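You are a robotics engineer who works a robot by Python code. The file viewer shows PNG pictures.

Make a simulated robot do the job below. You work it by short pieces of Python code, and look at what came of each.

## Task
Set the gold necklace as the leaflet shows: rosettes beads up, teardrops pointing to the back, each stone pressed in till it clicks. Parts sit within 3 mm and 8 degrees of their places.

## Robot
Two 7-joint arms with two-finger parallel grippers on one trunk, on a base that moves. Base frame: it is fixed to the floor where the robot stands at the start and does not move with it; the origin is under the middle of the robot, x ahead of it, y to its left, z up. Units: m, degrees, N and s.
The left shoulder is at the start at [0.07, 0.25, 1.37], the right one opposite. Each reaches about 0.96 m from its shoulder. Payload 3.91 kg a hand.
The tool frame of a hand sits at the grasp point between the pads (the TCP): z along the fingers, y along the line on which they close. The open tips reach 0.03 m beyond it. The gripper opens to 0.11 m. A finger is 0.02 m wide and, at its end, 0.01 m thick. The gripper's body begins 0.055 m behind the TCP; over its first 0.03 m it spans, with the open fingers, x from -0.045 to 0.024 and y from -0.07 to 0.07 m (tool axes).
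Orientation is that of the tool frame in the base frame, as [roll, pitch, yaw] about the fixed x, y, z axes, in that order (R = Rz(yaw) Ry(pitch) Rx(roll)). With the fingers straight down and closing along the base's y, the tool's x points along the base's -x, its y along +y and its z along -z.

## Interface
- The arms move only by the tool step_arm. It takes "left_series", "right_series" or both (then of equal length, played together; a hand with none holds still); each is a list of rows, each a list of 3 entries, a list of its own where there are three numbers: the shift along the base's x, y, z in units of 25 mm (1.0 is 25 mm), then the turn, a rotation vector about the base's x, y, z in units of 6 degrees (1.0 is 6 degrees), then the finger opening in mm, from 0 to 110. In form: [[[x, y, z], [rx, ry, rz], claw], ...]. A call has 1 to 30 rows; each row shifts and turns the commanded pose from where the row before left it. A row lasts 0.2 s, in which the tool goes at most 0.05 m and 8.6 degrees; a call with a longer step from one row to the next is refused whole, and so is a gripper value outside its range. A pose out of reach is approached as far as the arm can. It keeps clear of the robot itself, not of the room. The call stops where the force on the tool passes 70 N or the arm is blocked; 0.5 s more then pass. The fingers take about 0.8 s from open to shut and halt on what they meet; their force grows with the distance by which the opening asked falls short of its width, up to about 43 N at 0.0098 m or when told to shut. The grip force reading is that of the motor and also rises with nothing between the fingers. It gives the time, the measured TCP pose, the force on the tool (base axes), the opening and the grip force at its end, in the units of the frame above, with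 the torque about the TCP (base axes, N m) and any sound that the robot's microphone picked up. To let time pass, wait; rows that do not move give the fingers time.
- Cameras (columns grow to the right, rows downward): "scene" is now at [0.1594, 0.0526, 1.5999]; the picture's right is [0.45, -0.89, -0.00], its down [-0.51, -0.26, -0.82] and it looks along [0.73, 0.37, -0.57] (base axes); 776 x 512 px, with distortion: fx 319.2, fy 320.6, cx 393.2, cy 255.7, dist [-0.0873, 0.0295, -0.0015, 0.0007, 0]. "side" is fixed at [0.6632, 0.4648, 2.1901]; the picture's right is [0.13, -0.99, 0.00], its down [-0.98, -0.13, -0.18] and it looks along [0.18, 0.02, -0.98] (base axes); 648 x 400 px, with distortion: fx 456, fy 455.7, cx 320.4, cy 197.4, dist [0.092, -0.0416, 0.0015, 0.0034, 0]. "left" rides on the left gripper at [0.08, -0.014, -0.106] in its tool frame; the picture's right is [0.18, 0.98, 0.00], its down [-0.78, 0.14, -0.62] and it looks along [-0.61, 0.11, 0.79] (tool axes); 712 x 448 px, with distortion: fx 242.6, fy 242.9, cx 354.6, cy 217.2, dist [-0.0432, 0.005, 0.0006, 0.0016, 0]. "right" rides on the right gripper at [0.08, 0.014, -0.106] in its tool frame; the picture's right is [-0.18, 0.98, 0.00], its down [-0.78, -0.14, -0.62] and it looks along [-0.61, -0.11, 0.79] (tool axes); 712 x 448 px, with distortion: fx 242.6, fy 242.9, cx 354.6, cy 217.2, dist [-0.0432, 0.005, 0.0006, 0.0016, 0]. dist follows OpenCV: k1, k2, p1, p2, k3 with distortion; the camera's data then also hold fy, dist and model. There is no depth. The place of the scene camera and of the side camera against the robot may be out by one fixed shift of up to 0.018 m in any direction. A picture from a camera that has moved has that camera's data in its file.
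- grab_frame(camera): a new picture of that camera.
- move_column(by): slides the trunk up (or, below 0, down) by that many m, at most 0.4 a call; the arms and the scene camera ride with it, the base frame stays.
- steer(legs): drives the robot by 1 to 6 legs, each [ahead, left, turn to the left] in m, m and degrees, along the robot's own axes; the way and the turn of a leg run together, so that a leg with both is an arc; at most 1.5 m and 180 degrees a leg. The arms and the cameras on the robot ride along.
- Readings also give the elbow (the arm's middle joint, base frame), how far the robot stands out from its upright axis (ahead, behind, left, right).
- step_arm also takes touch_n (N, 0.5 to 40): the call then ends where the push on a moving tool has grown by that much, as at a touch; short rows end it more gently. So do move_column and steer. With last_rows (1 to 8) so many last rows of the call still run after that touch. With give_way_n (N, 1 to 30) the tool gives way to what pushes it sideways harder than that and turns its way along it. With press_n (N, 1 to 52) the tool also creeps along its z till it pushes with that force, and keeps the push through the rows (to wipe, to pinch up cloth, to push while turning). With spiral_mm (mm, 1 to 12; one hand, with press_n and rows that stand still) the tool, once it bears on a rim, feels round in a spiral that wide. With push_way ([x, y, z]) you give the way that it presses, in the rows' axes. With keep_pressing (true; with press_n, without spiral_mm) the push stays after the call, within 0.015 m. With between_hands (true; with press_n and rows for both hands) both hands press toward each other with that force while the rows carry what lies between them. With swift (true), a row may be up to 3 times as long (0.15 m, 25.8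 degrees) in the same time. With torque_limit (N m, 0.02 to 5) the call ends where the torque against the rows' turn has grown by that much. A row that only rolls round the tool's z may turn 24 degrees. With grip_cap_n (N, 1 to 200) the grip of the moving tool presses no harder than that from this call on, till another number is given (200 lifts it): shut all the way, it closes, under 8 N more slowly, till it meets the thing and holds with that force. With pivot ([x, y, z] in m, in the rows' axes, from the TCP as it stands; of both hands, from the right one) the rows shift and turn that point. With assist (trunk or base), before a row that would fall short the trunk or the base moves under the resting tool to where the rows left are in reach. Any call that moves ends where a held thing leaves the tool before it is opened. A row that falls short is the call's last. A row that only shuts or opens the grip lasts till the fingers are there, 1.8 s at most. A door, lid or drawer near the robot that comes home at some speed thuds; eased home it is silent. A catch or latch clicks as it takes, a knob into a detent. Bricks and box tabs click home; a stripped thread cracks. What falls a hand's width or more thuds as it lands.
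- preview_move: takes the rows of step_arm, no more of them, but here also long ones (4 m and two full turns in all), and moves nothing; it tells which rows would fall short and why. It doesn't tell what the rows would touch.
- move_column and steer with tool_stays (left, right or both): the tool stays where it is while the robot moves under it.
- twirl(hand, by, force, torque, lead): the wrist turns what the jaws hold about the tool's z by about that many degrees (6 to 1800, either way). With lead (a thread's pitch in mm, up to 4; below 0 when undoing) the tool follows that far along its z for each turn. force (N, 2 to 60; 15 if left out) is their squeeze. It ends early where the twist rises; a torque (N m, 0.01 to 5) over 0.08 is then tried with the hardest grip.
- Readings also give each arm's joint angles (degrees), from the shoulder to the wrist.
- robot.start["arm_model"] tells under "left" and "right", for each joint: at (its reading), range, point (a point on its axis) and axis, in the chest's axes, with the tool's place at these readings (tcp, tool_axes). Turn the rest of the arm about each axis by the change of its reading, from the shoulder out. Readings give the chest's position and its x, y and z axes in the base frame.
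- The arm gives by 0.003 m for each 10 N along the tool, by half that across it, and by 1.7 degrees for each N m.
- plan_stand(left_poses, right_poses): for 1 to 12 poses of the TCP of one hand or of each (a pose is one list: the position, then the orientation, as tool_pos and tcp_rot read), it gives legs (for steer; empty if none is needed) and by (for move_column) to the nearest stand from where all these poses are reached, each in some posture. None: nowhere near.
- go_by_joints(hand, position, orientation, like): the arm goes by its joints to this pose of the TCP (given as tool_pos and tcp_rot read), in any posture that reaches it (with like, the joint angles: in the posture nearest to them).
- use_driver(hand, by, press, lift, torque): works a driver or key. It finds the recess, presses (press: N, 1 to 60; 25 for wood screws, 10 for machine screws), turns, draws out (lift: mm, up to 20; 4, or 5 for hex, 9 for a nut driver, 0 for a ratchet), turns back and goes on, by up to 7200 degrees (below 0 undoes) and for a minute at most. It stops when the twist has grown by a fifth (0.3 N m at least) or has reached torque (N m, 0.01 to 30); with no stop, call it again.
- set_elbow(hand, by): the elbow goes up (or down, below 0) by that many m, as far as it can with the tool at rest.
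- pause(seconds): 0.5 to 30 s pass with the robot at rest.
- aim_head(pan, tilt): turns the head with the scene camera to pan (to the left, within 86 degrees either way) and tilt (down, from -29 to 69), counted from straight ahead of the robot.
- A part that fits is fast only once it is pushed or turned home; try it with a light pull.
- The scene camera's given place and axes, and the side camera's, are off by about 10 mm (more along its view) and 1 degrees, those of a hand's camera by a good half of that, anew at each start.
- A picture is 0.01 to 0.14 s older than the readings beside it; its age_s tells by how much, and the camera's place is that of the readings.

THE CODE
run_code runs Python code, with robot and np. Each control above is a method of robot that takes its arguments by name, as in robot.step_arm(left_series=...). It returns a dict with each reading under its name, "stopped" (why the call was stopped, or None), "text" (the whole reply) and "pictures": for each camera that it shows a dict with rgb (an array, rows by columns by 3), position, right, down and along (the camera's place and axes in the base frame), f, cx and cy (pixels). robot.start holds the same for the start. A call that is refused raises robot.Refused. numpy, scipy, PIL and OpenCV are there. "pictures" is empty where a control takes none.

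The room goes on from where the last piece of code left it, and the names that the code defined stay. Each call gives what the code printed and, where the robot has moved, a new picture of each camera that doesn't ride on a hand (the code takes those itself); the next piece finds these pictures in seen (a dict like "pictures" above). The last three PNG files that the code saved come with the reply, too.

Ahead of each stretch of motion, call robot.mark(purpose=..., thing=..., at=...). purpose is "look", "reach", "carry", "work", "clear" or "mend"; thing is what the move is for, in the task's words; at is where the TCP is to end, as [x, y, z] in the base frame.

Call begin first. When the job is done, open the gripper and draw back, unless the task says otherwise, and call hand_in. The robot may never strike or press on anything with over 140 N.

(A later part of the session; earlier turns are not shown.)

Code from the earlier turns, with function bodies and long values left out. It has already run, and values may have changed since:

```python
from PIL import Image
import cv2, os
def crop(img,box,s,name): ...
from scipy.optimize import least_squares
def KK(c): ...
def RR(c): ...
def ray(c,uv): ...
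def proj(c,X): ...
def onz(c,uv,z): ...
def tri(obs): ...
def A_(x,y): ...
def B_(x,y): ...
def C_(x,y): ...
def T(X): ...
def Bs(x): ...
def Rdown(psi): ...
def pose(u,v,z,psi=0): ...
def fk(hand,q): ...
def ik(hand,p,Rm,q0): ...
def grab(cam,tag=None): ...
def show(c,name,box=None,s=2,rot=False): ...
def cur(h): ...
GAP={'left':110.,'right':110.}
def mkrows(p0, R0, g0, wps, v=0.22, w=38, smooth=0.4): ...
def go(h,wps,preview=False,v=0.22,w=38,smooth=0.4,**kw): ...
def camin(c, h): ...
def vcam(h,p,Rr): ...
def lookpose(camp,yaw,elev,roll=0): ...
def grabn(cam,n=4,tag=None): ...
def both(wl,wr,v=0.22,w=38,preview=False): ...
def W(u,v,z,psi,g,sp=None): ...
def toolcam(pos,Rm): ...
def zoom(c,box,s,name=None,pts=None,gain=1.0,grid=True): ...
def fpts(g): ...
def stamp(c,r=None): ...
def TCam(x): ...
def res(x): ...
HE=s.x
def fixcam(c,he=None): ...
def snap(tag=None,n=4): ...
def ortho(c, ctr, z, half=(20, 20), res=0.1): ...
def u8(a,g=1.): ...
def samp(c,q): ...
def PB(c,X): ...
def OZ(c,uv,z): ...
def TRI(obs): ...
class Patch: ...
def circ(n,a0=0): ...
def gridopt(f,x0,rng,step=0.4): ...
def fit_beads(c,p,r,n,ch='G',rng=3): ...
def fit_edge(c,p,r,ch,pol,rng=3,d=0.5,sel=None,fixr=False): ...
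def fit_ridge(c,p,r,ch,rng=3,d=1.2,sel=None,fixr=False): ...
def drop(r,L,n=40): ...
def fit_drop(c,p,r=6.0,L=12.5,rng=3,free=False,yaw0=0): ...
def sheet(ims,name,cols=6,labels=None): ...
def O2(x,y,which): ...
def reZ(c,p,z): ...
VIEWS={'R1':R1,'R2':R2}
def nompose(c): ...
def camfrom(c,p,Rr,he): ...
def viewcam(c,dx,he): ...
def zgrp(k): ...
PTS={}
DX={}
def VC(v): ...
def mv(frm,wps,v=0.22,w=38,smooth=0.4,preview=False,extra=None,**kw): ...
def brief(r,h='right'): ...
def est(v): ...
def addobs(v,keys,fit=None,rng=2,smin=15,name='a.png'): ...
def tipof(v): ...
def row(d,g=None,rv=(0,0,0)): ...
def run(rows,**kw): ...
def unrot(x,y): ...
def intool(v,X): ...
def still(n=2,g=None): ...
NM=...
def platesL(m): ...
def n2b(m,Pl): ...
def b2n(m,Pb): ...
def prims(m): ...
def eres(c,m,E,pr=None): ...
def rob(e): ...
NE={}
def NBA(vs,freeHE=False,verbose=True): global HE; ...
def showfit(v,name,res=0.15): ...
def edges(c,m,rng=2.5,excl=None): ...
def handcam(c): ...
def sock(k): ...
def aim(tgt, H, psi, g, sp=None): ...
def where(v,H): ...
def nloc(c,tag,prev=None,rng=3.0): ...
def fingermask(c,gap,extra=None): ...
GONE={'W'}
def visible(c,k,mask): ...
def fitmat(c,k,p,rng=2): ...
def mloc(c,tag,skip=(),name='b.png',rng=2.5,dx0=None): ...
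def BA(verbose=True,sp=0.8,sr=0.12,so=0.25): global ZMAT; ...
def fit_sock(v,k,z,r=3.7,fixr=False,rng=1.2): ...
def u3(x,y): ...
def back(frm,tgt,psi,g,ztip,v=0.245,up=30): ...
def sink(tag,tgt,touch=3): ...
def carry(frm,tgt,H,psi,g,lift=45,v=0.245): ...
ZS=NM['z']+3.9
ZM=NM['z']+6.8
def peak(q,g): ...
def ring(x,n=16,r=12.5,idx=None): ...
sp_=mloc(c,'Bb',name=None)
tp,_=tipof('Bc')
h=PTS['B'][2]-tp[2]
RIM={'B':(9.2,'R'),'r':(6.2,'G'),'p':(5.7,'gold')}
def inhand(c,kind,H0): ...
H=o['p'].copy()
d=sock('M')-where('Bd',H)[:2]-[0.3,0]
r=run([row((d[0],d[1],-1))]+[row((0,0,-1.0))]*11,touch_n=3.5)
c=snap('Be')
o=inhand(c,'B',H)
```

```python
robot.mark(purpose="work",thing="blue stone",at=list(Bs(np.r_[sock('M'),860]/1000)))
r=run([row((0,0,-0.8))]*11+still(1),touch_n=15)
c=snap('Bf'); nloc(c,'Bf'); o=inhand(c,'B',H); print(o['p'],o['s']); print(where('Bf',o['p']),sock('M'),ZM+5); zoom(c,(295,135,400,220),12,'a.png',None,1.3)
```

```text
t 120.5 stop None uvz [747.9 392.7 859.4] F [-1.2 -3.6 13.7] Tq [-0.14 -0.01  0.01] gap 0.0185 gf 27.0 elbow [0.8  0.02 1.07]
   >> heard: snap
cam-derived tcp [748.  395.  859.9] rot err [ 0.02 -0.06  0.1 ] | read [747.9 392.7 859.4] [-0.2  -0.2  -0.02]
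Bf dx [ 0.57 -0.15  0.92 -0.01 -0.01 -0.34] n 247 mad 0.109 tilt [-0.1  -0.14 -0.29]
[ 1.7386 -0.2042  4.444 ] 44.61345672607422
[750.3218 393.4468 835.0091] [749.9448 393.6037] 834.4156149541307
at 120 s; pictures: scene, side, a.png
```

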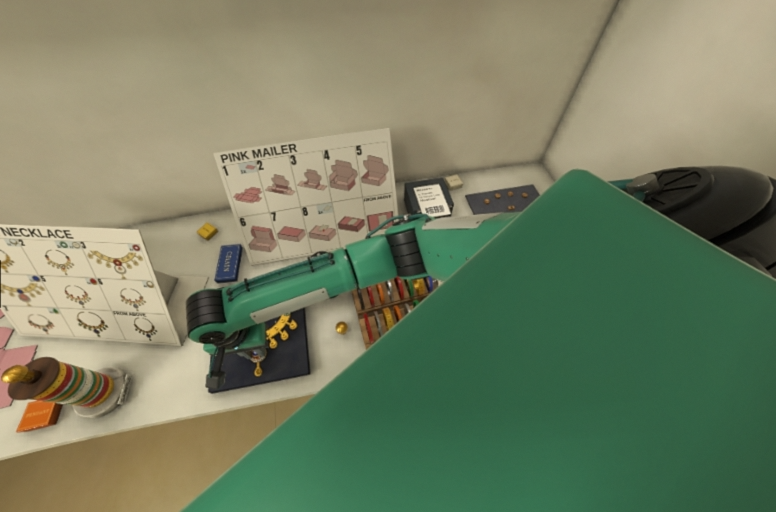

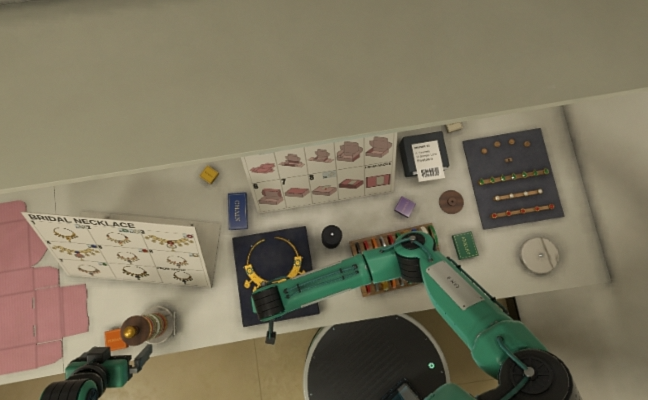

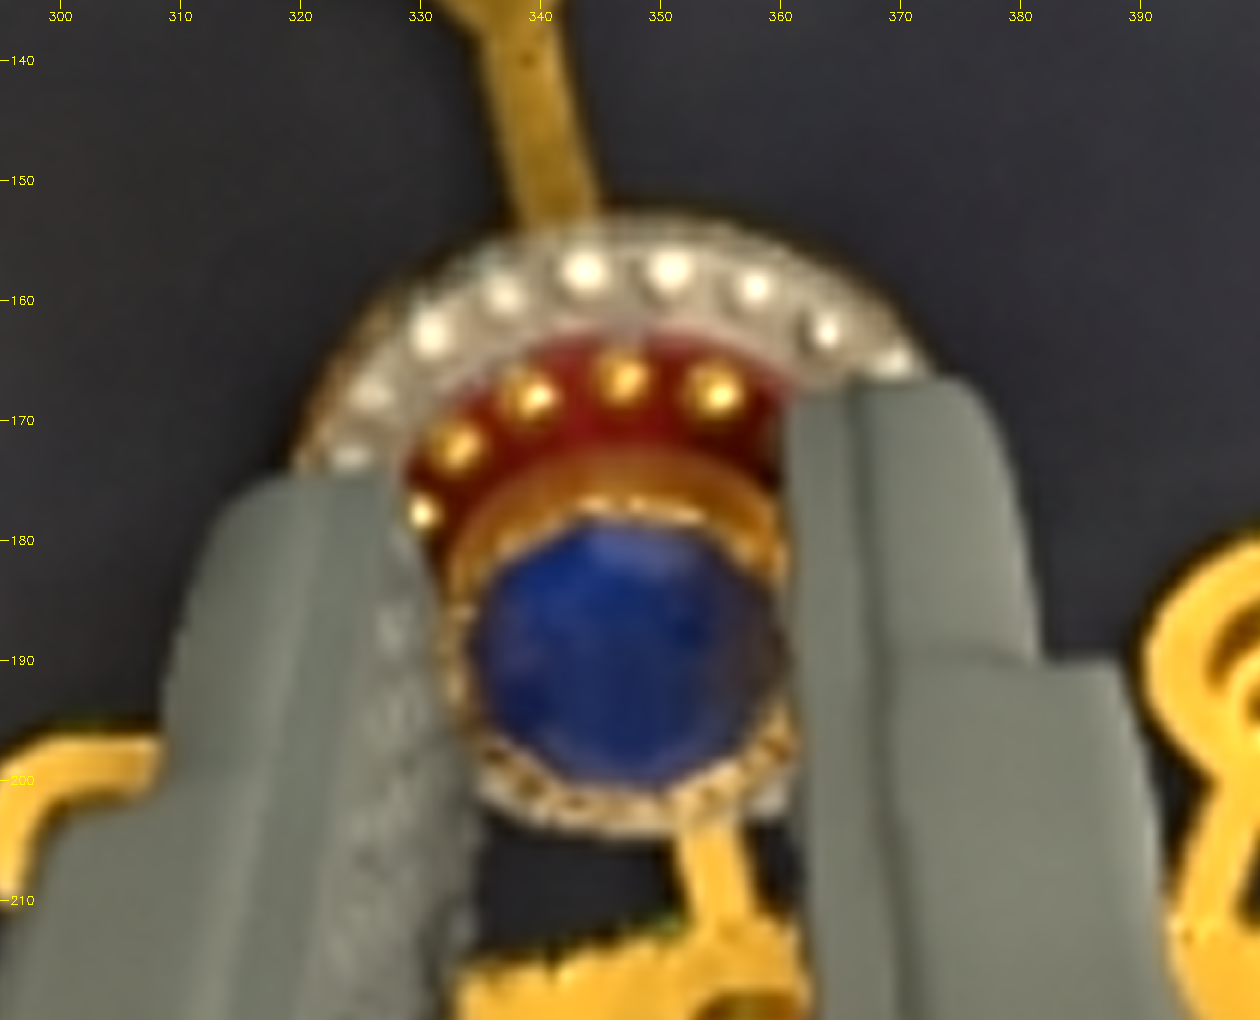

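```python
r=run([row((0,0,2.0))]*2+[row((0,0,1.0)),row((0,0,0.8))]+still(3))
print(r['text'][-300:])
c=snap('Bg'); nloc(c,'Bg'); o=inhand(c,'B',H); print(o['p'],o['s']); print(where('Bg',o['p']),sock('M'),ZM+5); zoom(c,(295,135,400,220),12,'a.png',None,1.3)
```

```text
t 121.9 stop None uvz [747.5 392.  860.8] F [ 1.1 -0.2 -0.4] Tq [-0.   -0.01 -0.01] gap 0.0185 gf 26.5 elbow [0.8  0.02 1.07]
, -290.0]
trunk travel left (down, up): [-0.804, 0.136]
robot x, y, heading: [0.3123, 0.2104, 47.7]
stands out: [0.655, 0.29, 0.674, 0.371]
chest position: [0.312, 0.2164, 1.3687]
chest axes: [[0.6755, 0.7373, -0.0036], [-0.7373, 0.6755, -0.0015], [0.0014, 0.0037, 1.0]]
head pan, tilt: [-42.0, 57.9]
cam-derived tcp [747.7 393.4 860.7] rot err [-0.03 -0.18  0.08] | read [747.5 392.  860.8] [-0.1  -0.2  -0.02]
Bg dx [ 0.92  0.97 -0.18 -0.02  0.02 -0.29] n 238 mad 0.123 tilt [-0.08 -0.17 -0.26]
[ 1.7439 -0.1765  4.444 ] 44.22500991821289
[750.3155 393.4426 835.0034] [749.9448 393.6037] 834.4156149541307
at 122 s; pictures: scene, side, a.png
```

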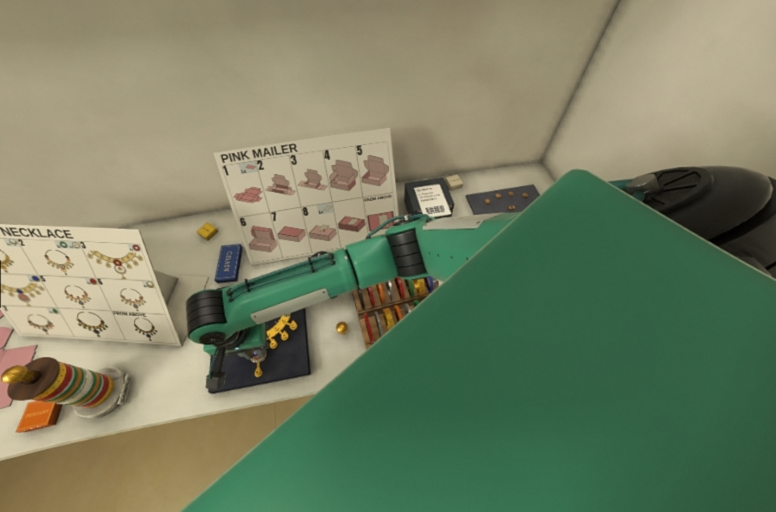

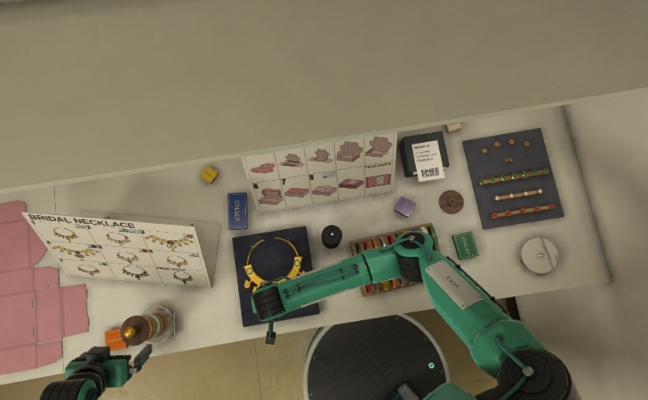

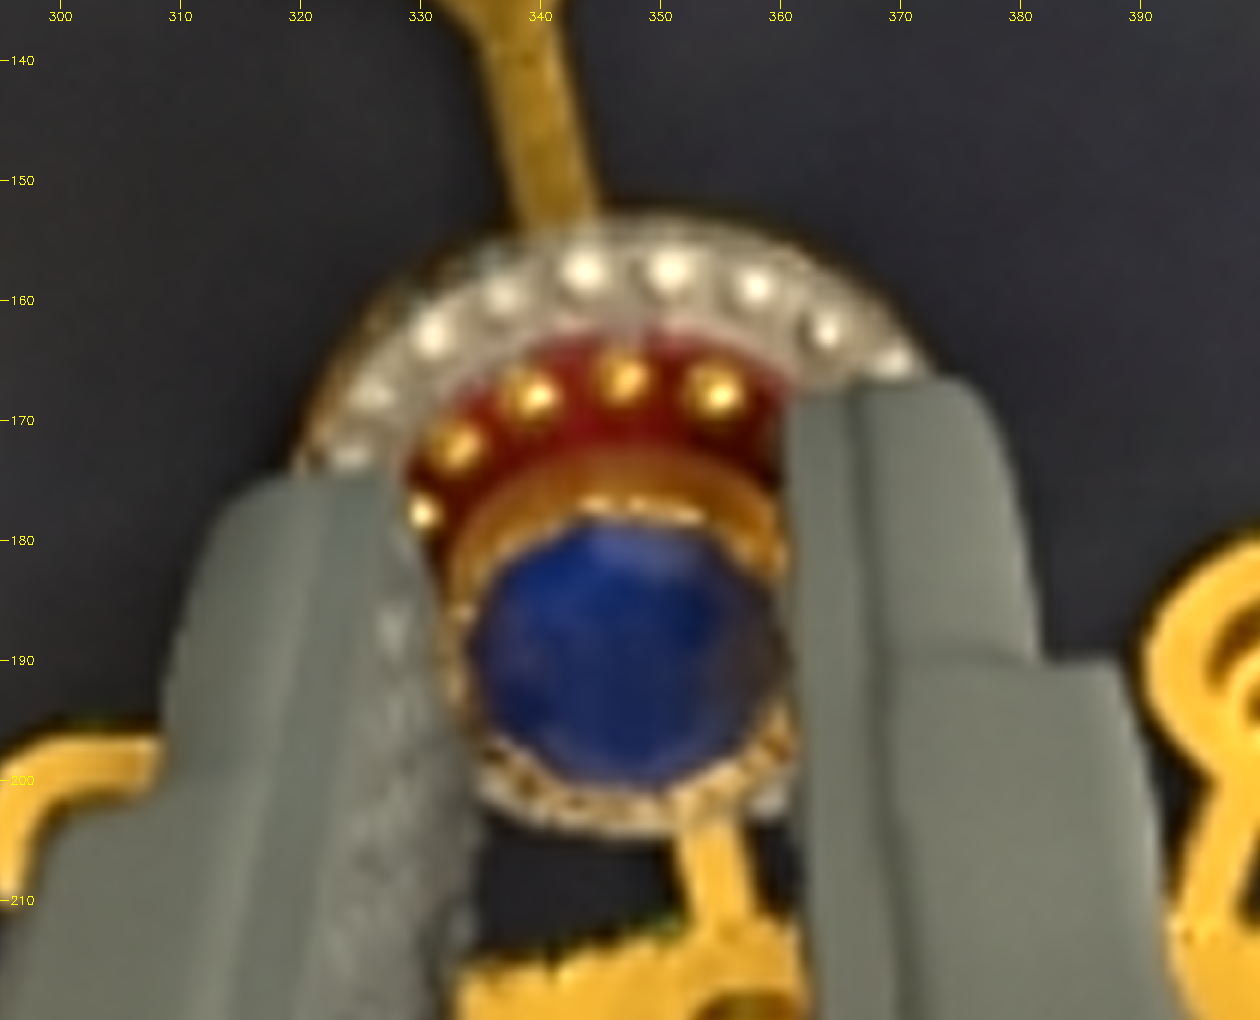

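```python
r=run([row((0,0,0.7))]*2+still(3))
c=snap('Bh'); nloc(c,'Bh'); o=inhand(c,'B',H); print(o['p'],o['s']); print(where('Bh',o['p']),sock('M'),ZM+5)
print(np.abs(VIEWS['Bh']['f32']-VIEWS['Bg']['f32'])[90:260,230:480].mean()); zoom(c,(230,60,510,260),5,'a.png',gain=1.2)
```

```text
t 123.0 stop None uvz [747.2 392.9 861.3] F [ 1.1 -0.2 -0.6] Tq [0.   0.05 0.  ] gap 0.0185 gf 26.8 elbow [0.8  0.02 1.07]
cam-derived tcp [746.9 393.2 861.1] rot err [-0.    0.01  0.18] | read [747.2 392.9 861.3] [-0.1   0.   -0.02]
Bh dx [ 1.46  0.64 -0.33 -0.03 -0.12 -0.5 ] n 239 mad 0.122 tilt [-0.09 -0.11 -0.42]
[ 1.7783 -0.1971  4.444 ] 43.91411209106445
[750.3593 393.4386 835.3124] [749.9448 393.6037] 834.4156149541307
2.4594235
at 123 s; pictures: scene, side, a.png
```

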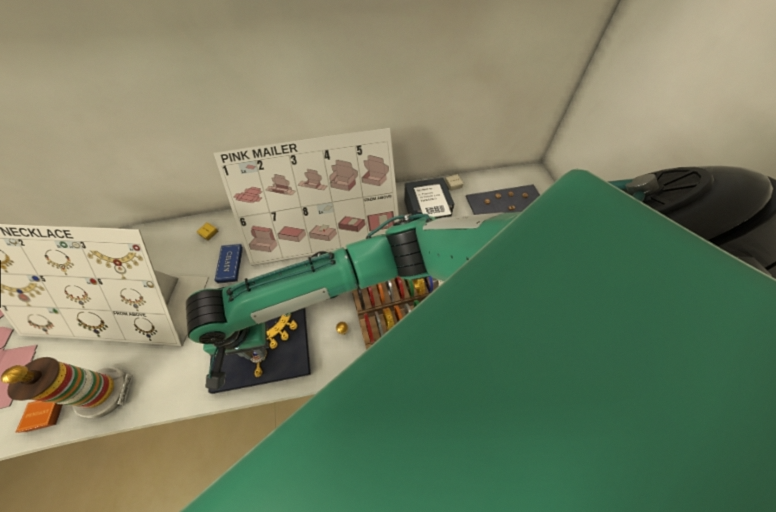

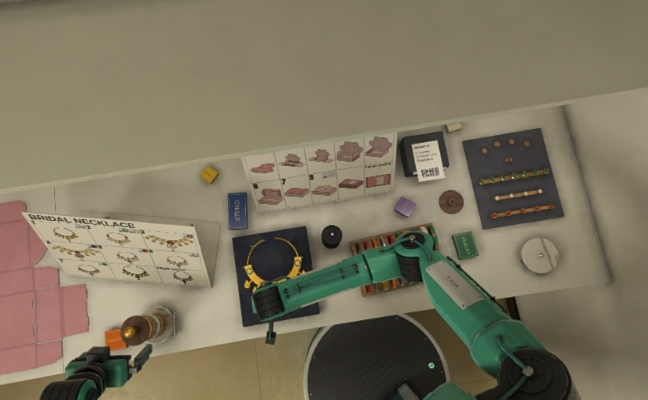

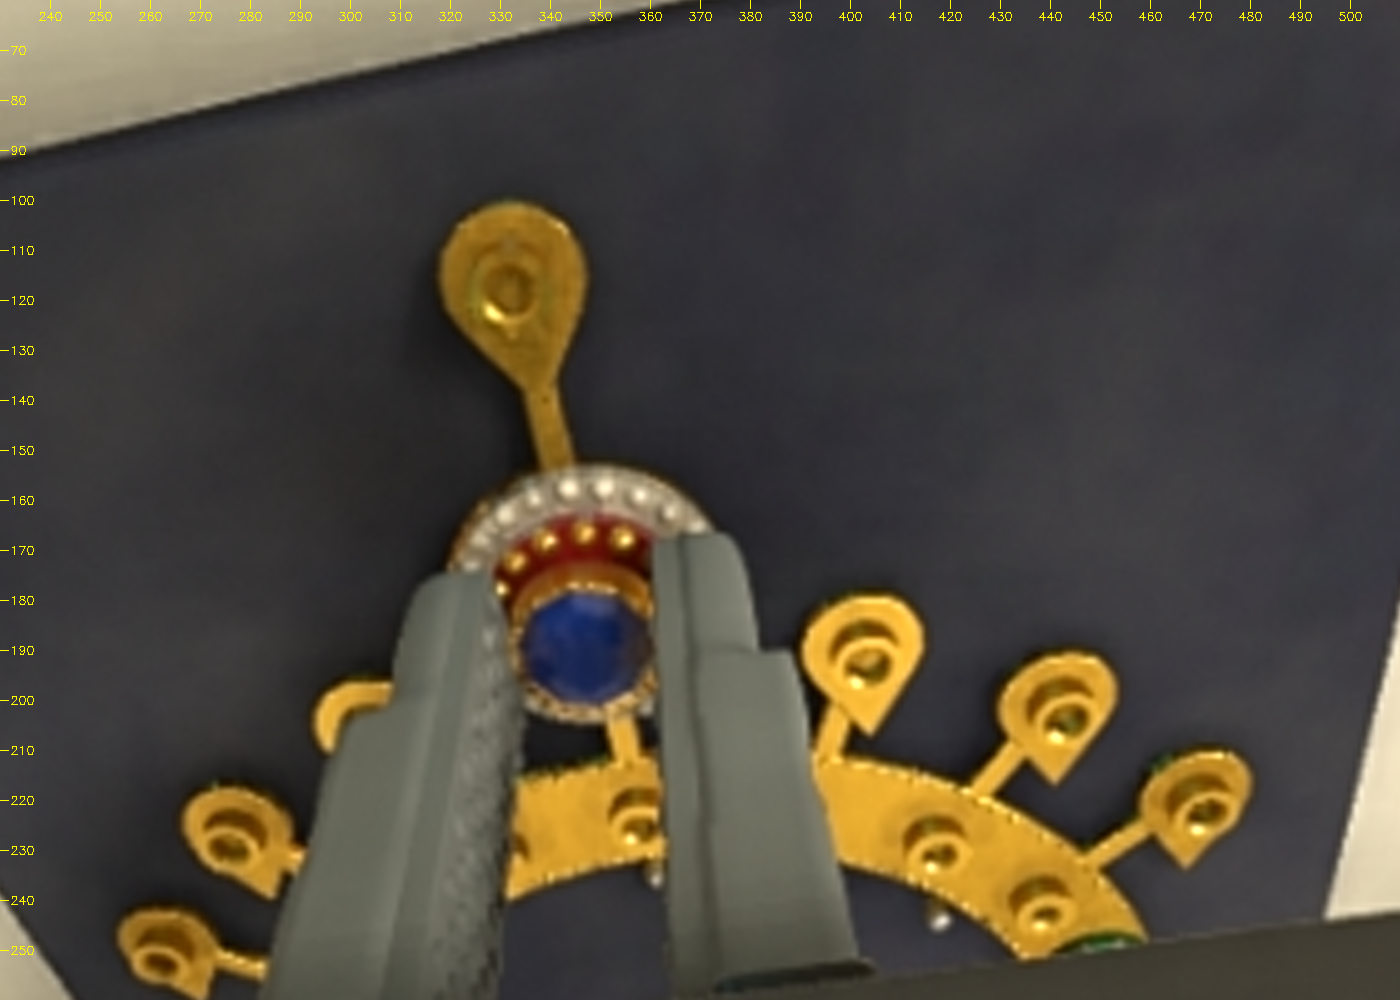

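```python
def shift(a,b,box):
    x0,y0,x1,y1=box; A=VIEWS[a]['f32'][y0:y1,x0:x1].mean(-1); B=VIEWS[b]['f32'][y0:y1,x0:x1].mean(-1)
    Wm=np.eye(2,3,dtype=np.float32); _,Wm=cv2.findTransformECC(A,B,Wm,cv2.MOTION_TRANSLATION,(3,100,1e-6),None,1); return Wm[:,2].round(2)
for n,bx in {'pendant':(312,95,352,140),'rosettes':(330,148,365,170),'plate d2':(425,185,458,220),'pin':(413,238,423,249),'gold ball':(75,180,135,240),'pad corner':(130,100,170,135)}.items():
    try: print(n,shift('Bg','Bh',bx),shift('Bf','Bg',bx))
    except Exception as e: print(n,'-')
zoom(VIEWS['Bh'],(40,0,640,290),2.5,'a.png')
```

```text
pendant [-0.22  0.13] [ 0.05 -0.01]
rosettes [-0.06 -0.16] [0.09 0.01]
plate d2 [ 0.04 -0.38] [-0.  0.]
pin [ 0.18 -0.6 ] [-0.33  0.27]
gold ball [ 1.57 -0.78] [0.1  0.64]
pad corner [ 2.34 -0.52] [0.2  1.22]
at 123 s; pictures: a.png
```

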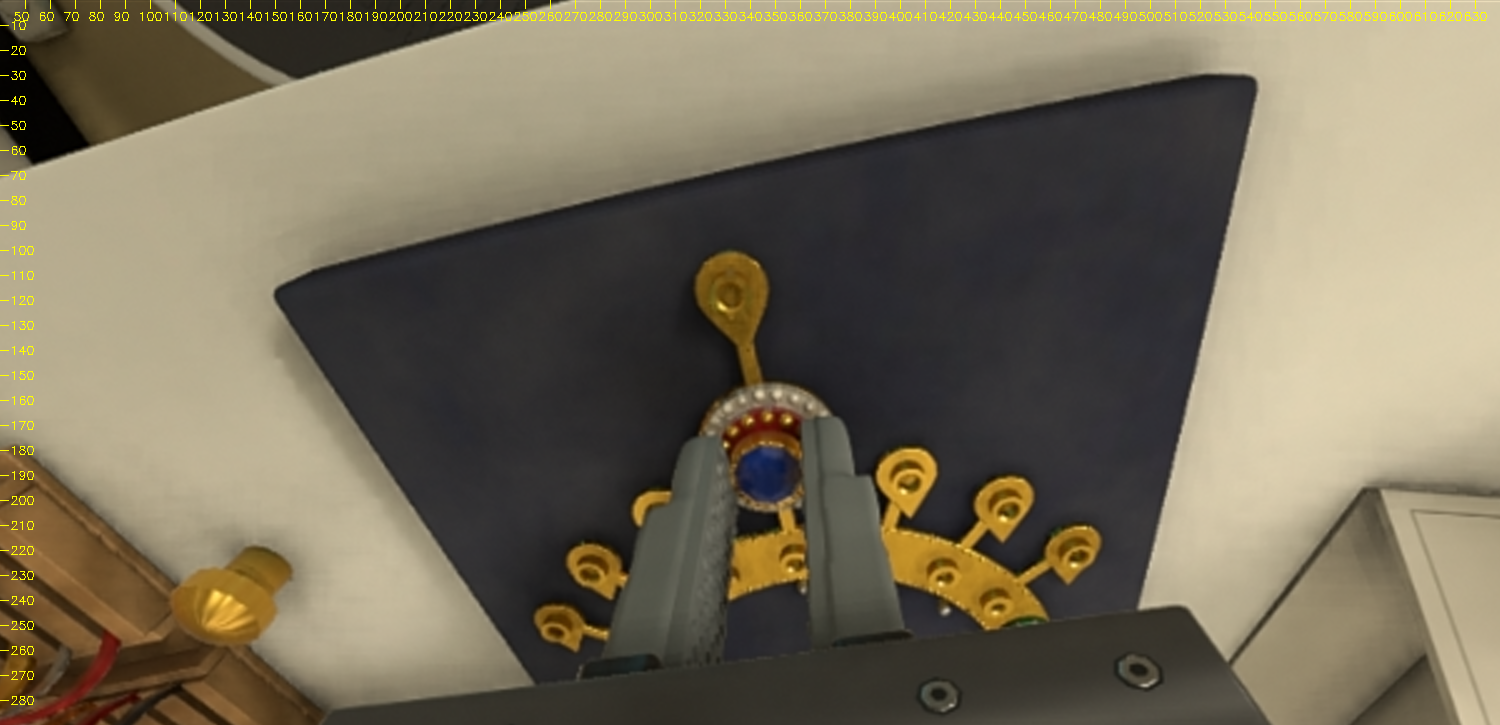

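```python
r=run([row((0,0,-0.9))]*2+still(1))
pin={'c':[('R0',unrot(424,785)),('N2',(250+670/6,90+833/6)),('G2d',(200+122/5,60+290/5))],
 'l':[('R0',unrot(386,723)),('G2d',(200+523/5,60+438/5)),('Rd',(230+912/5,60+855/5))],
 'r':[('R0',unrot(505,783)),('G1d',(230+729/5,60+383/5)),('N2',(250+391/6,90+972/6))],
 'ol':[('R0',unrot(373,649)),('N1',(150+1118/3.8,20+781/3.8))],
 'or':[('R0',unrot(598,751)),('G1d',(230+526/5,60+709/5))]}
PIN={}
for k,ob in pin.items():
    X,e=TRI([(VC(v),q) for v,q in ob]); PIN[k]=X; print(k,X,e,X[2]-NM['z'])
def rectdist(P,ctr,psi,g,du=0,t=11.,hw=10.):
    a=np.radians(psi); Q=(np.atleast_2d(P)-ctr)@np.array([[np.cos(a),-np.sin(a)],[np.sin(a),np.cos(a)]]); x=np.abs(Q[:,0]+du)-hw; y=np.abs(np.abs(Q[:,1])-(g/2+t/2))-t/2
    return (np.hypot(np.maximum(x,0),np.maximum(y,0))+np.minimum(np.maximum(x,y),0)).min()
psis=np.arange(-90,91,10); print('psi ',psis)
for k in ('b1','b3','b5','b7','b9','b2','b4','b6','b8'):
    i=int(k[1]); g=18
    pc=[min(rectdist(p[:2],sock(k),ps,g)-1.6 for p in PIN.values()) for ps in psis]
    nb=[min(rectdist(sock('b%d'%j),sock(k),ps,g)-(7 if j%2 else 4.4) for j in (i-1,i+1) if 1<=j<=9) for ps in psis]
    print(k,'pin',np.round(pc).astype(int)); print('   nb ',np.round(nb).astype(int))
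```

```text
t 123.7 stop None uvz [747.1 390.7 860. ] F [-0.5 -0.8  0.6] Tq [-0.02  0.01  0.04] gap 0.0185 gf 26.3 elbow [0.8  0.02 1.07]
c [800.42 393.55 824.23] [-0.2  0.4 -0.1  0.4 -0.1 -1.2] 1.6143850458693123
l [818.38 437.61 825.37] [ 0.   0.2 -0.6  0.1  0.3 -0.3] 2.7543850458692987
r [818.77 349.79 824.33] [-0.   0.6 -1.1 -1.1  0.2  0.3] 1.714385045869335
ol [851.48 480.25 824.06] [ 0.2  0.2 -0.3 -0.2] 1.4443850458692395
or [852.84 307.11 824.04] [ 0.2  0.7 -1.  -0.5] 1.4243850458692577
psi  [-90 -80 -70 -60 -50 -40 -30 -20 -10   0  10  20  30  40  50  60  70  80  90]
b1 pin [ 4  1 -1 -3 -2 -2 -2 -3 -2  1  3  5  7  9 11 10  8  6  4]
   nb  [-3 -2 -1 -1 -2 -3 -2  2  4  6  8 10 11  9  7  5  3  0 -3]
b3 pin [-5 -5 -6 -3 -1  1  3  5  7  9  7  5  3  1 -1 -3 -6 -5 -5]
   nb  [ 2 -1 -3 -2 -3 -2 -2 -3 -2 -3  0  3  5  7  9  9  7  5  2]
b5 pin [-5 -5 -5 -4 -2 -1  1  4  6  8  6  3  1 -1 -2 -4 -5 -5 -5]
   nb  [10  8  6  4  1 -2 -3 -3 -2 -1 -2 -3 -3 -2  1  4  6  8 10]
b7 pin [-5 -5 -6 -3 -1  1  3  5  7 10  7  5  3  1 -1 -3 -6 -5 -5]
   nb  [ 2  5  7  9  9  7  5  3  0 -3 -2 -3 -2 -2 -3 -2 -3 -1  2]
b9 pin [ 4  6  8 10 12 10  8  6  4  2 -1 -3 -2 -1 -1 -2 -2  1  4]
   nb  [-3  0  3  5  7  9 11 10  8  6  4  2 -2 -3 -2 -1 -1 -2 -3]
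b2 pin [ 9  7  5  3  1 -1 -3 -6 -5 -5 -5 -6 -3 -1  1  3  5  7  9]
   nb  [-6 -5 -6 -4 -4 -5 -4 -6 -4  0  2  4  6  6  5  3  0 -3 -6]
b4 pin [11 10 11 12 12 10  8  5  2  2  3  3  3  2  1  4  7 10 11]
   nb  [ 4  2 -1 -4 -5 -5 -5 -4 -5 -6 -5 -6 -2  1  3  5  7  6  4]
b6 pin [11 10  7  4  1  2  3  3  3  1  2  5  8 10 12 12 11 10 11]
   nb  [ 4  6  7  5  3  1 -2 -6 -5 -6 -5 -4 -5 -5 -5 -4 -1  2  4]
b8 pin [ 9  7  5  3  1 -1 -3 -6 -5 -5 -5 -6 -3 -1  1  3  5  7  9]
   nb  [-6 -3  0  3  5  6  6  4  2  0 -4 -6 -4 -5 -4 -4 -6 -5 -6]
at 124 s; pictures: scene, side
```

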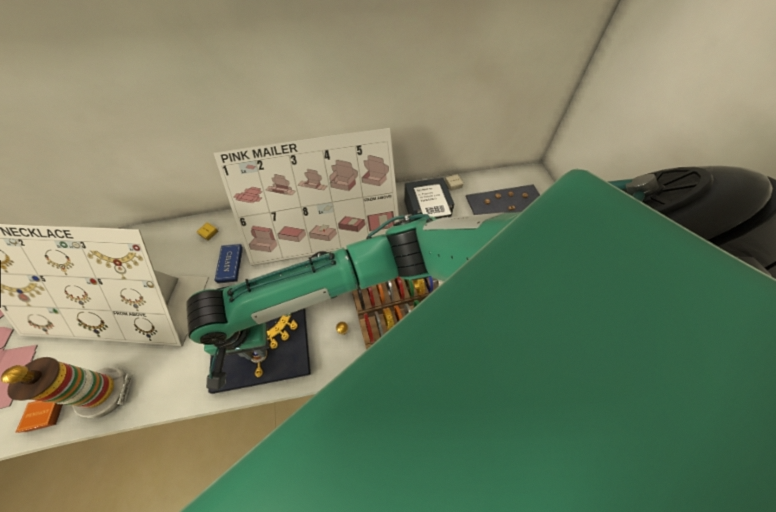

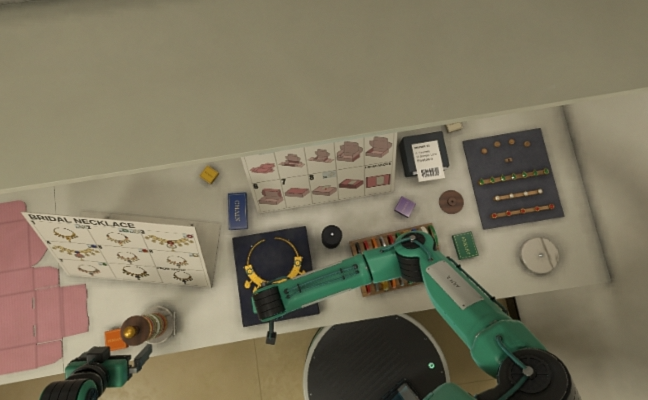

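```python
c=snap('Bi'); nloc(c,'Bi'); print(tipof('Bi')[0])
robot.mark(purpose="clear",thing="blue stone",at=list(Bs([.749,.393,.89])))
r=run([row((0,0,0),25),row((0,0,0),25)])
robot.mark(purpose="reach",thing="ruby",at=list(Bs(np.r_[PTS['r1'][:2],846]/1000)))
r=back(est('Bi'),PTS['r1'],0,24,828)
c=snap('r1a'); sp_=mloc(c,'r1a'); print(tipof('r1a')[0],sp_.get('r1')); zoom(c,(150,100,480,290),4.5,'a.png',gain=1.2)
```

```text
cam-derived tcp [747.5 392.4 860.4] rot err [-0.08 -0.16 -0.  ] | read [747.1 390.7 860. ] [-0.1  -0.1  -0.02]
Bi dx [ 1.25  2.07  0.35  0.04 -0.01 -0.51] n 240 mad 0.126 tilt [-0.06 -0.14 -0.52]
[748.6073 393.6066 830.5763]
t 125.3 stop None uvz [746.7 393.1 860.2] F [ 0.4  0.6 -0.1] Tq [0.03 0.   0.03] gap 0.025 gf 0.1 elbow [0.8  0.03 1.07]
t 130.8 stop None uvz [ 887.9 -274.4  856.8] F [-0.4 -0.1  0.4] Tq [-0.01 -0.01  0.  ] gap 0.025 gf 0.0 elbow [ 0.76 -0.41  1.37]
cam-derived tcp [ 888.2 -274.8  856.3] rot err [0.08 0.08 0.48] | read [ 887.9 -274.4  856.8] [0.   0.   0.38]
r1a dx [ 0.07 -0.24  0.9  -0.03 -0.    0.03] tilt [0.01 0.04 0.46] {'r1': [0.0, -0.0], 'r3': [0.0, 0.1], 'r4': [-0.0, -0.0], 'r5': [-0.0, 0.0]}
[ 888.0984 -274.8263  827.4377] [ 888.5248 -274.9699  821.3937]
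at 131 s; pictures: scene, side, b.png, a.png
```

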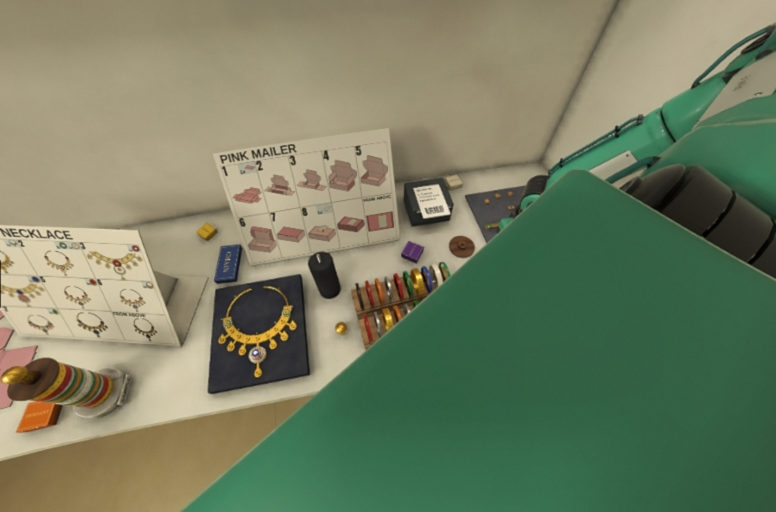

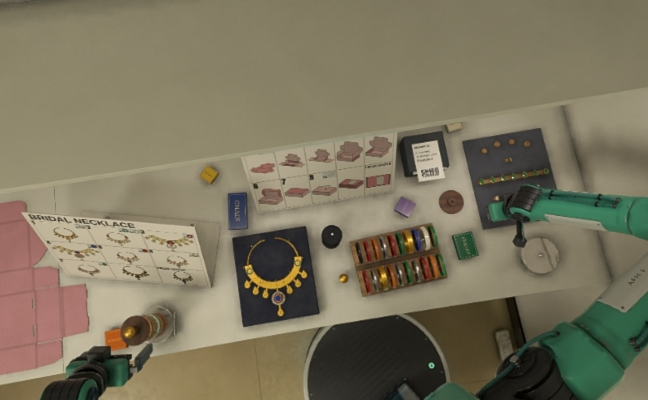

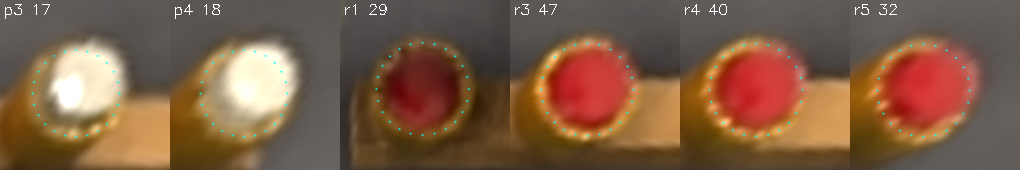

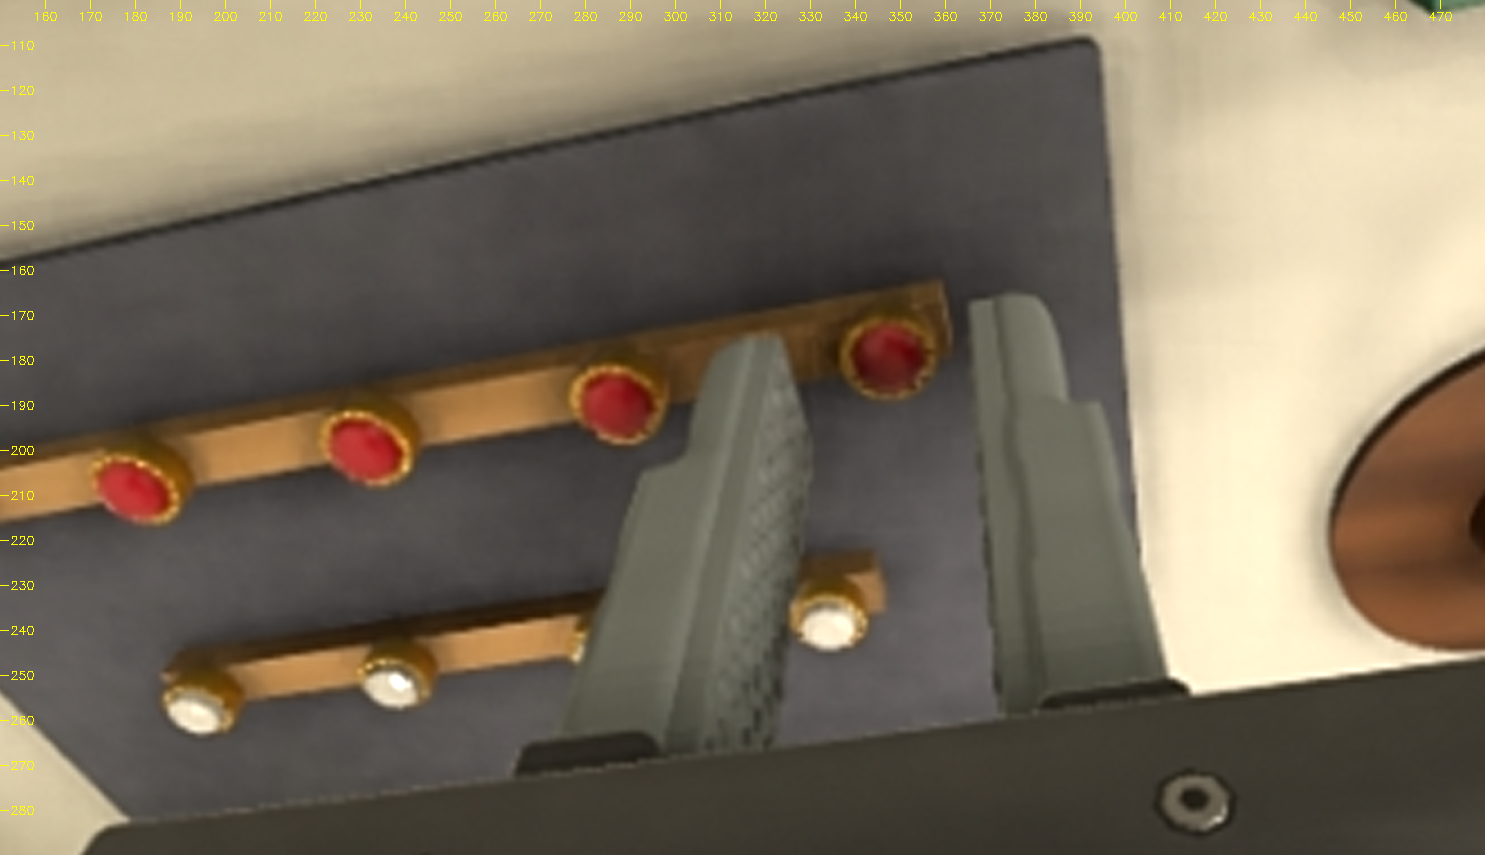

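```python
tp,_=tipof('r1a'); d=np.r_[PTS['r1'][:2]-[0.3,0],818]-tp
r=run([row((d[0]*.5,d[1]*.5,d[2]*.3)),row((d[0]*.5,d[1]*.5,d[2]*.4)),row((0,0,d[2]*.3))]+[row((0,0,-0.7))]*7,touch_n=2)
c=snap('r1b'); sp_=mloc(c,'r1b',name=None); tp=tipof('r1b')[0]; print(tp,sp_.get('r1'),PTS['r1'])
```

```text
t 133.2 stop stopped in row 9 (right hand): the force on the tool changed by as much as was asked; the commanded pose now lies on the row's line, as far along as the tool got uvz [ 888.  -275.2  844.6] F [0.9 0.  0.1] Tq [0.01 0.03 0.03] gap 0.025 gf 0.1 elbow [ 0.76 -0.41  1.36]
   >> stopped in row 9 (right hand): the force on the tool changed by as much as was asked; the commanded pose now lies on the row's line, as far along as the tool got
cam-derived tcp [ 888.1 -275.5  845.5] rot err [0.1  0.04 0.38] | read [ 888.  -275.2  844.6] [0.   0.   0.38]
r1b dx [ 0.21  0.97  0.75 -0.04 -0.    0.06] tilt [0.01 0.02 0.44] {'r1': [0.0, -0.1], 'r3': [0.0, 0.1], 'r4': [-0.1, 0.0], 'r5': [0.0, 0.0]}
[ 888.2597 -274.3972  815.8068] [ 888.5529 -274.999   821.3937] [ 888.512  -274.9256  821.3937]
at 133 s; pictures: scene, side
```

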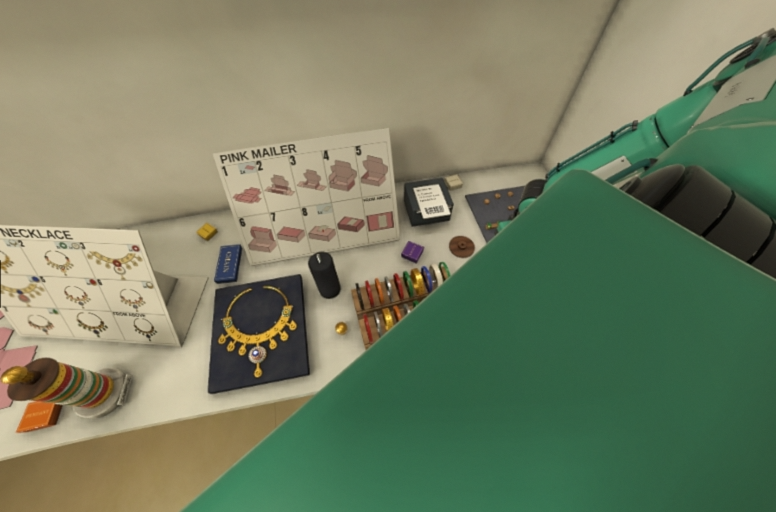

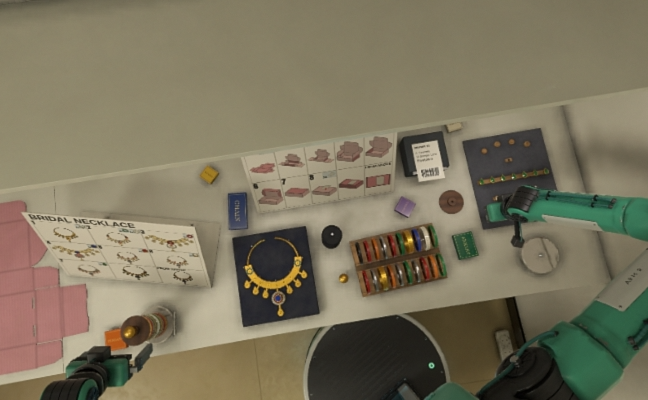

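```python
def nloc(c,tag,rng=3.0,upd=True,sN=(0.6,0.4)):
    VIEWS[tag]=c; DX[tag]=np.zeros(6); x=np.zeros(10); pr=prims(NM)
    def M(x): m=dict(NM); m['cu']+=x[7]; m['cv']+=x[8]; m['yaw']+=x[9]; return m
    for it in range(3):
        NE[tag]=E=edges(viewcam(c,x[:6],HE),M(x),rng if it==0 else 0.9)
        f=lambda x:np.r_[x[:3]/0.8,x[3:6]/0.12,x[6]/0.1,x[7:9]/sN[0],x[9]/sN[1],rob((eres(viewcam(c,x[:6],HE),M(x),E,pr)-x[6])/0.2)*0.35]
        s=least_squares(f,x); x=s.x
    DX[tag]=x[:6]; NM.update(M(x)); c['NM']=dict(NM); Cv=np.linalg.inv(s.jac.T@s.jac)
    e=eres(VC(tag),NM,E,pr)-x[6]; print(tag,'dx',DX[tag].round(2),'neck',np.round([NM['cu'],NM['cv'],NM['yaw']],2),'n',len(e),'mad',np.median(np.abs(e)).round(3),'sz',np.sqrt(Cv[2,2]).round(2),'tilt',tipof(tag)[1].round(2))
RACK=815.7
def grip(k,tag,pre=(0,0,0),cap=30,g=2):
    global H
    r=run([row(pre,GAP['right']-4),row((0,0,0),g),row((0,0,0),g),row((0,0,0),g)],grip_cap_n=cap)
    c=snap(tag); GONE.add(k); mloc(c,tag,name=None); tp,_=tipof(tag); h=PTS[k][2]-tp[2]
    exp=PTS[k][:2]-tp[:2]; o=inhand(c,k[0],np.r_[exp[0],0,h]); H=o['p']; print('tips',tp.round(2),'expected',exp.round(2),'H',H.round(2),round(o['s']),o.get('yaw'))
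    return r,o
def hover(k,s,tag,psi,frm,name='a.png'):
    global H
    zr=(ZS+PTS[k][2]-RACK); robot.mark(purpose="carry",thing=NAME[k[0]],at=list(Bs(np.r_[sock(s),zr-H[2]+30]/1000)))
    r=carry(est(frm),np.r_[sock(s),zr+7],H,psi,GAP['right'])
    c=snap(tag); nloc(c,tag); o=inhand(c,k[0],H); H=o['p']; print('H',H.round(2),round(o['s']),o.get('yaw'),'off',(where(tag,H)-np.r_[sock(s),zr]).round(2))
    a=zoom(c,(270,130,430,240),7,None,PB(VC(tag),np.c_[sock(s)+4.8*circ(12),np.full(12,ZS)]),1.3); a[:260,:260]=o['im']; Image.fromarray(a).save(name); return r,o
NAME={'r':'ruby','p':'pearl','t':'teardrop'}
r,o=grip('r1','r1c',(0,-0.4,0.9))
assert 0.011<r['right_finger_gap']<0.015
r,o=hover('r1','b1','r1d',12,'r1c')
```

```text
t 134.7 stop None uvz [ 887.5 -275.6  847.3] F [ 0.4  0.3 -0.4] Tq [-0.03  0.01 -0.02] gap 0.0124 gf 25.6 elbow [ 0.76 -0.41  1.36]
cam-derived tcp [ 887.6 -275.   846.9] rot err [0.05 0.42 0.39] | read [ 887.5 -275.6  847.3] [0.1  0.4  0.28]
r1c dx [ 0.67  0.23  0.06 -0.01 -0.    0.02] tilt [0.07 0.41 0.36] {'r3': [0.0, 0.0], 'r4': [-0.1, -0.1], 'r5': [0.0, 0.0]}
tips [ 888.   -274.99  817.17] expected [0.51 0.07] H [ 0.54 -0.69  4.23] 21 None
t 141.0 stop None uvz [837.5 464.  864.1] F [ 0.4 -0.1  0.1] Tq [0.02 0.01 0.01] gap 0.0124 gf 25.6 elbow [0.8  0.09 1.11]
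cam-derived tcp [839.4 464.5 862.6] rot err [ 0.19 -0.37 12.03] | read [837.5 464.  864.1] [ 0.23 -0.28 11.98]
r1d dx [ 0.54  0.1   0.53 -0.05 -0.07 -0.03] neck [862.21 393.62   0.57] n 354 mad 0.135 sz 0.2 tilt [ 0.16 -0.39 11.97]
H [ 0.58 -1.1   4.23] 22 None off [ 1.57 -1.07  5.9 ]
at 141 s; pictures: scene, side, a.png
```

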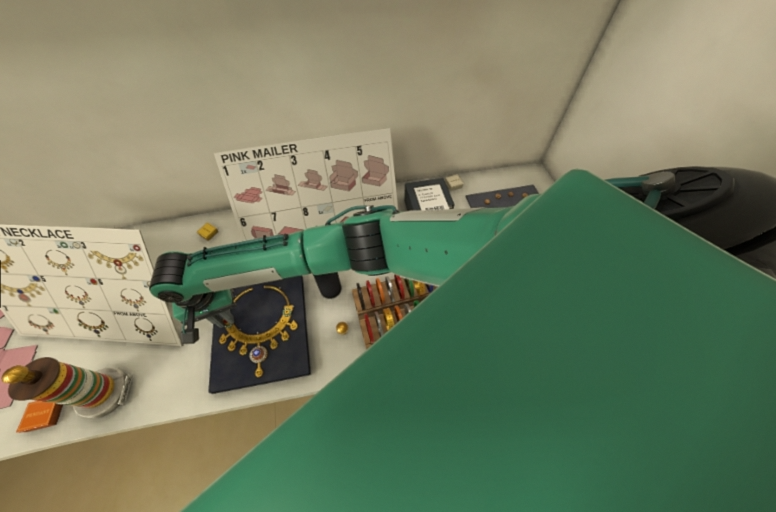

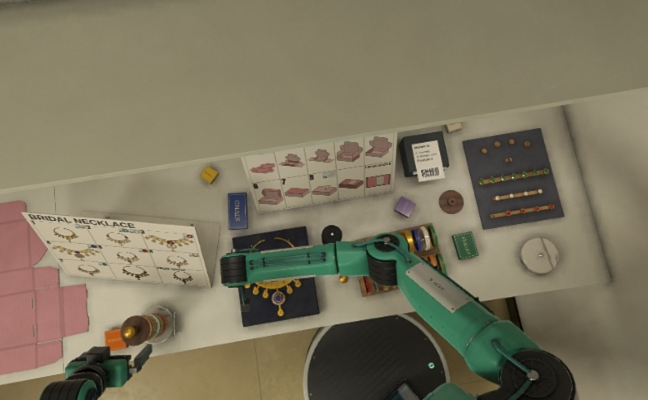

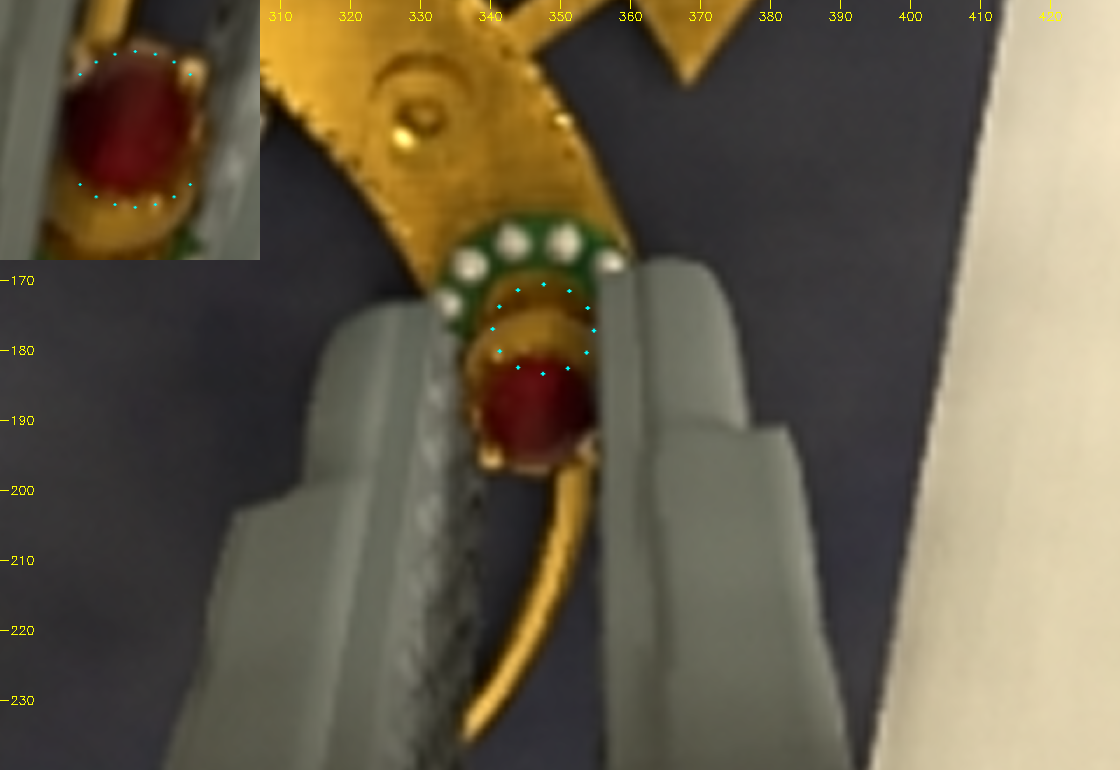

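```python
def inhand(c,kind,H0):
    hc=handcam(c); H0=np.array([H0[0],0,H0[2]])
    if kind=='t': return fit_drop(hc,H0,rng=1.2,yaw0=TYAW)
    r_,ch=RIM[kind]; pa=Patch(hc,H0,H0[2],r_+4.2,'G' if kind=='r' else ch); D=circ(72); D=D[np.abs(D[:,1])<0.7]
    us=H0[0]+np.arange(-1.5,1.51,0.05); sc_=[]
    for u in us:
        x=np.array([u,0]); e=pa.at(x+r_*D)-0.5*(pa.at(x+(r_-1.2)*D)+pa.at(x+(r_+1.2)*D)); sc_.append(np.mean(np.sign(e)*np.sqrt(np.abs(e)+4)-2*np.sign(e))*10)
    u=us[int(np.argmax(sc_))]; return dict(p=np.array([u,0,H0[2]]),s=max(sc_),im=pa.pic(np.array([u,0])+r_*D[::2],1.8))
TYAW=0
BIAS={'b1':(0.2,0),'b9':(0.2,0)}
def seat(k,s): return np.r_[sock(s)+BIAS.get(s,(0,0)),ZS+PTS[k][2]-RACK]
def look(k,s,tag,name='a.png',useH=False):
    global H
    c=snap(tag); nloc(c,tag); o=inhand(c,k[0],H)
    if useH: H=o['p']
    off=where(tag,H)-seat(k,s); print('seen H',o['p'].round(2),round(o['s']),o.get('yaw'),'off',off.round(2))
    a=zoom(c,(270,130,430,240),7,None,None,1.3); a[:260,:260]=o['im']
    if name: Image.fromarray(a).save(name)
    return off
def lower(off,touch=3):
    d=-off[:2]; n=int(np.ceil((off[2]+0.5)/1.0))
    return run([row((d[0],d[1],-0.6))]+[row((0,0,-1.0))]*n,touch_n=touch)
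H=inhand(VIEWS['r1d'],'r',H)['p']; off=where('r1d',H)-seat('r1','b1'); print(H,off)
r=lower(off+[0.3,0,0]); off=look('r1','b1','r1e')
```

```text
[0.4334 0.     4.2278] [ 0.998  -0.0244  5.9029]
t 143.4 stop stopped in row 8 (right hand): the force on the tool changed by as much as was asked; the commanded pose now lies on the row's line, as far along as the tool got uvz [837.2 464.2 857.3] F [-1.3 -0.1  1.7] Tq [-0.07  0.01  0.  ] gap 0.0123 gf 25.1 elbow [0.8  0.09 1.11]
   >> heard: snap
   >> stopped in row 8 (right hand): the force on the tool changed by as much as was asked; the commanded pose now lies on the row's line, as far along as the tool got
cam-derived tcp [836.3 466.6 858.2] rot err [-0.13 -0.27 12.  ] | read [837.2 464.2 857.3] [-0.18 -0.22 11.98]
r1e dx [ 0.78 -0.58  0.04 -0.03 -0.06  0.  ] neck [861.77 393.95   0.73] n 354 mad 0.145 sz 0.19 tilt [-0.19 -0.3  11.99]
seen H [-0.17  0.    4.23] 14 None off [ 0.14 -0.01 -0.19]
at 144 s; pictures: scene, side, a.png
```

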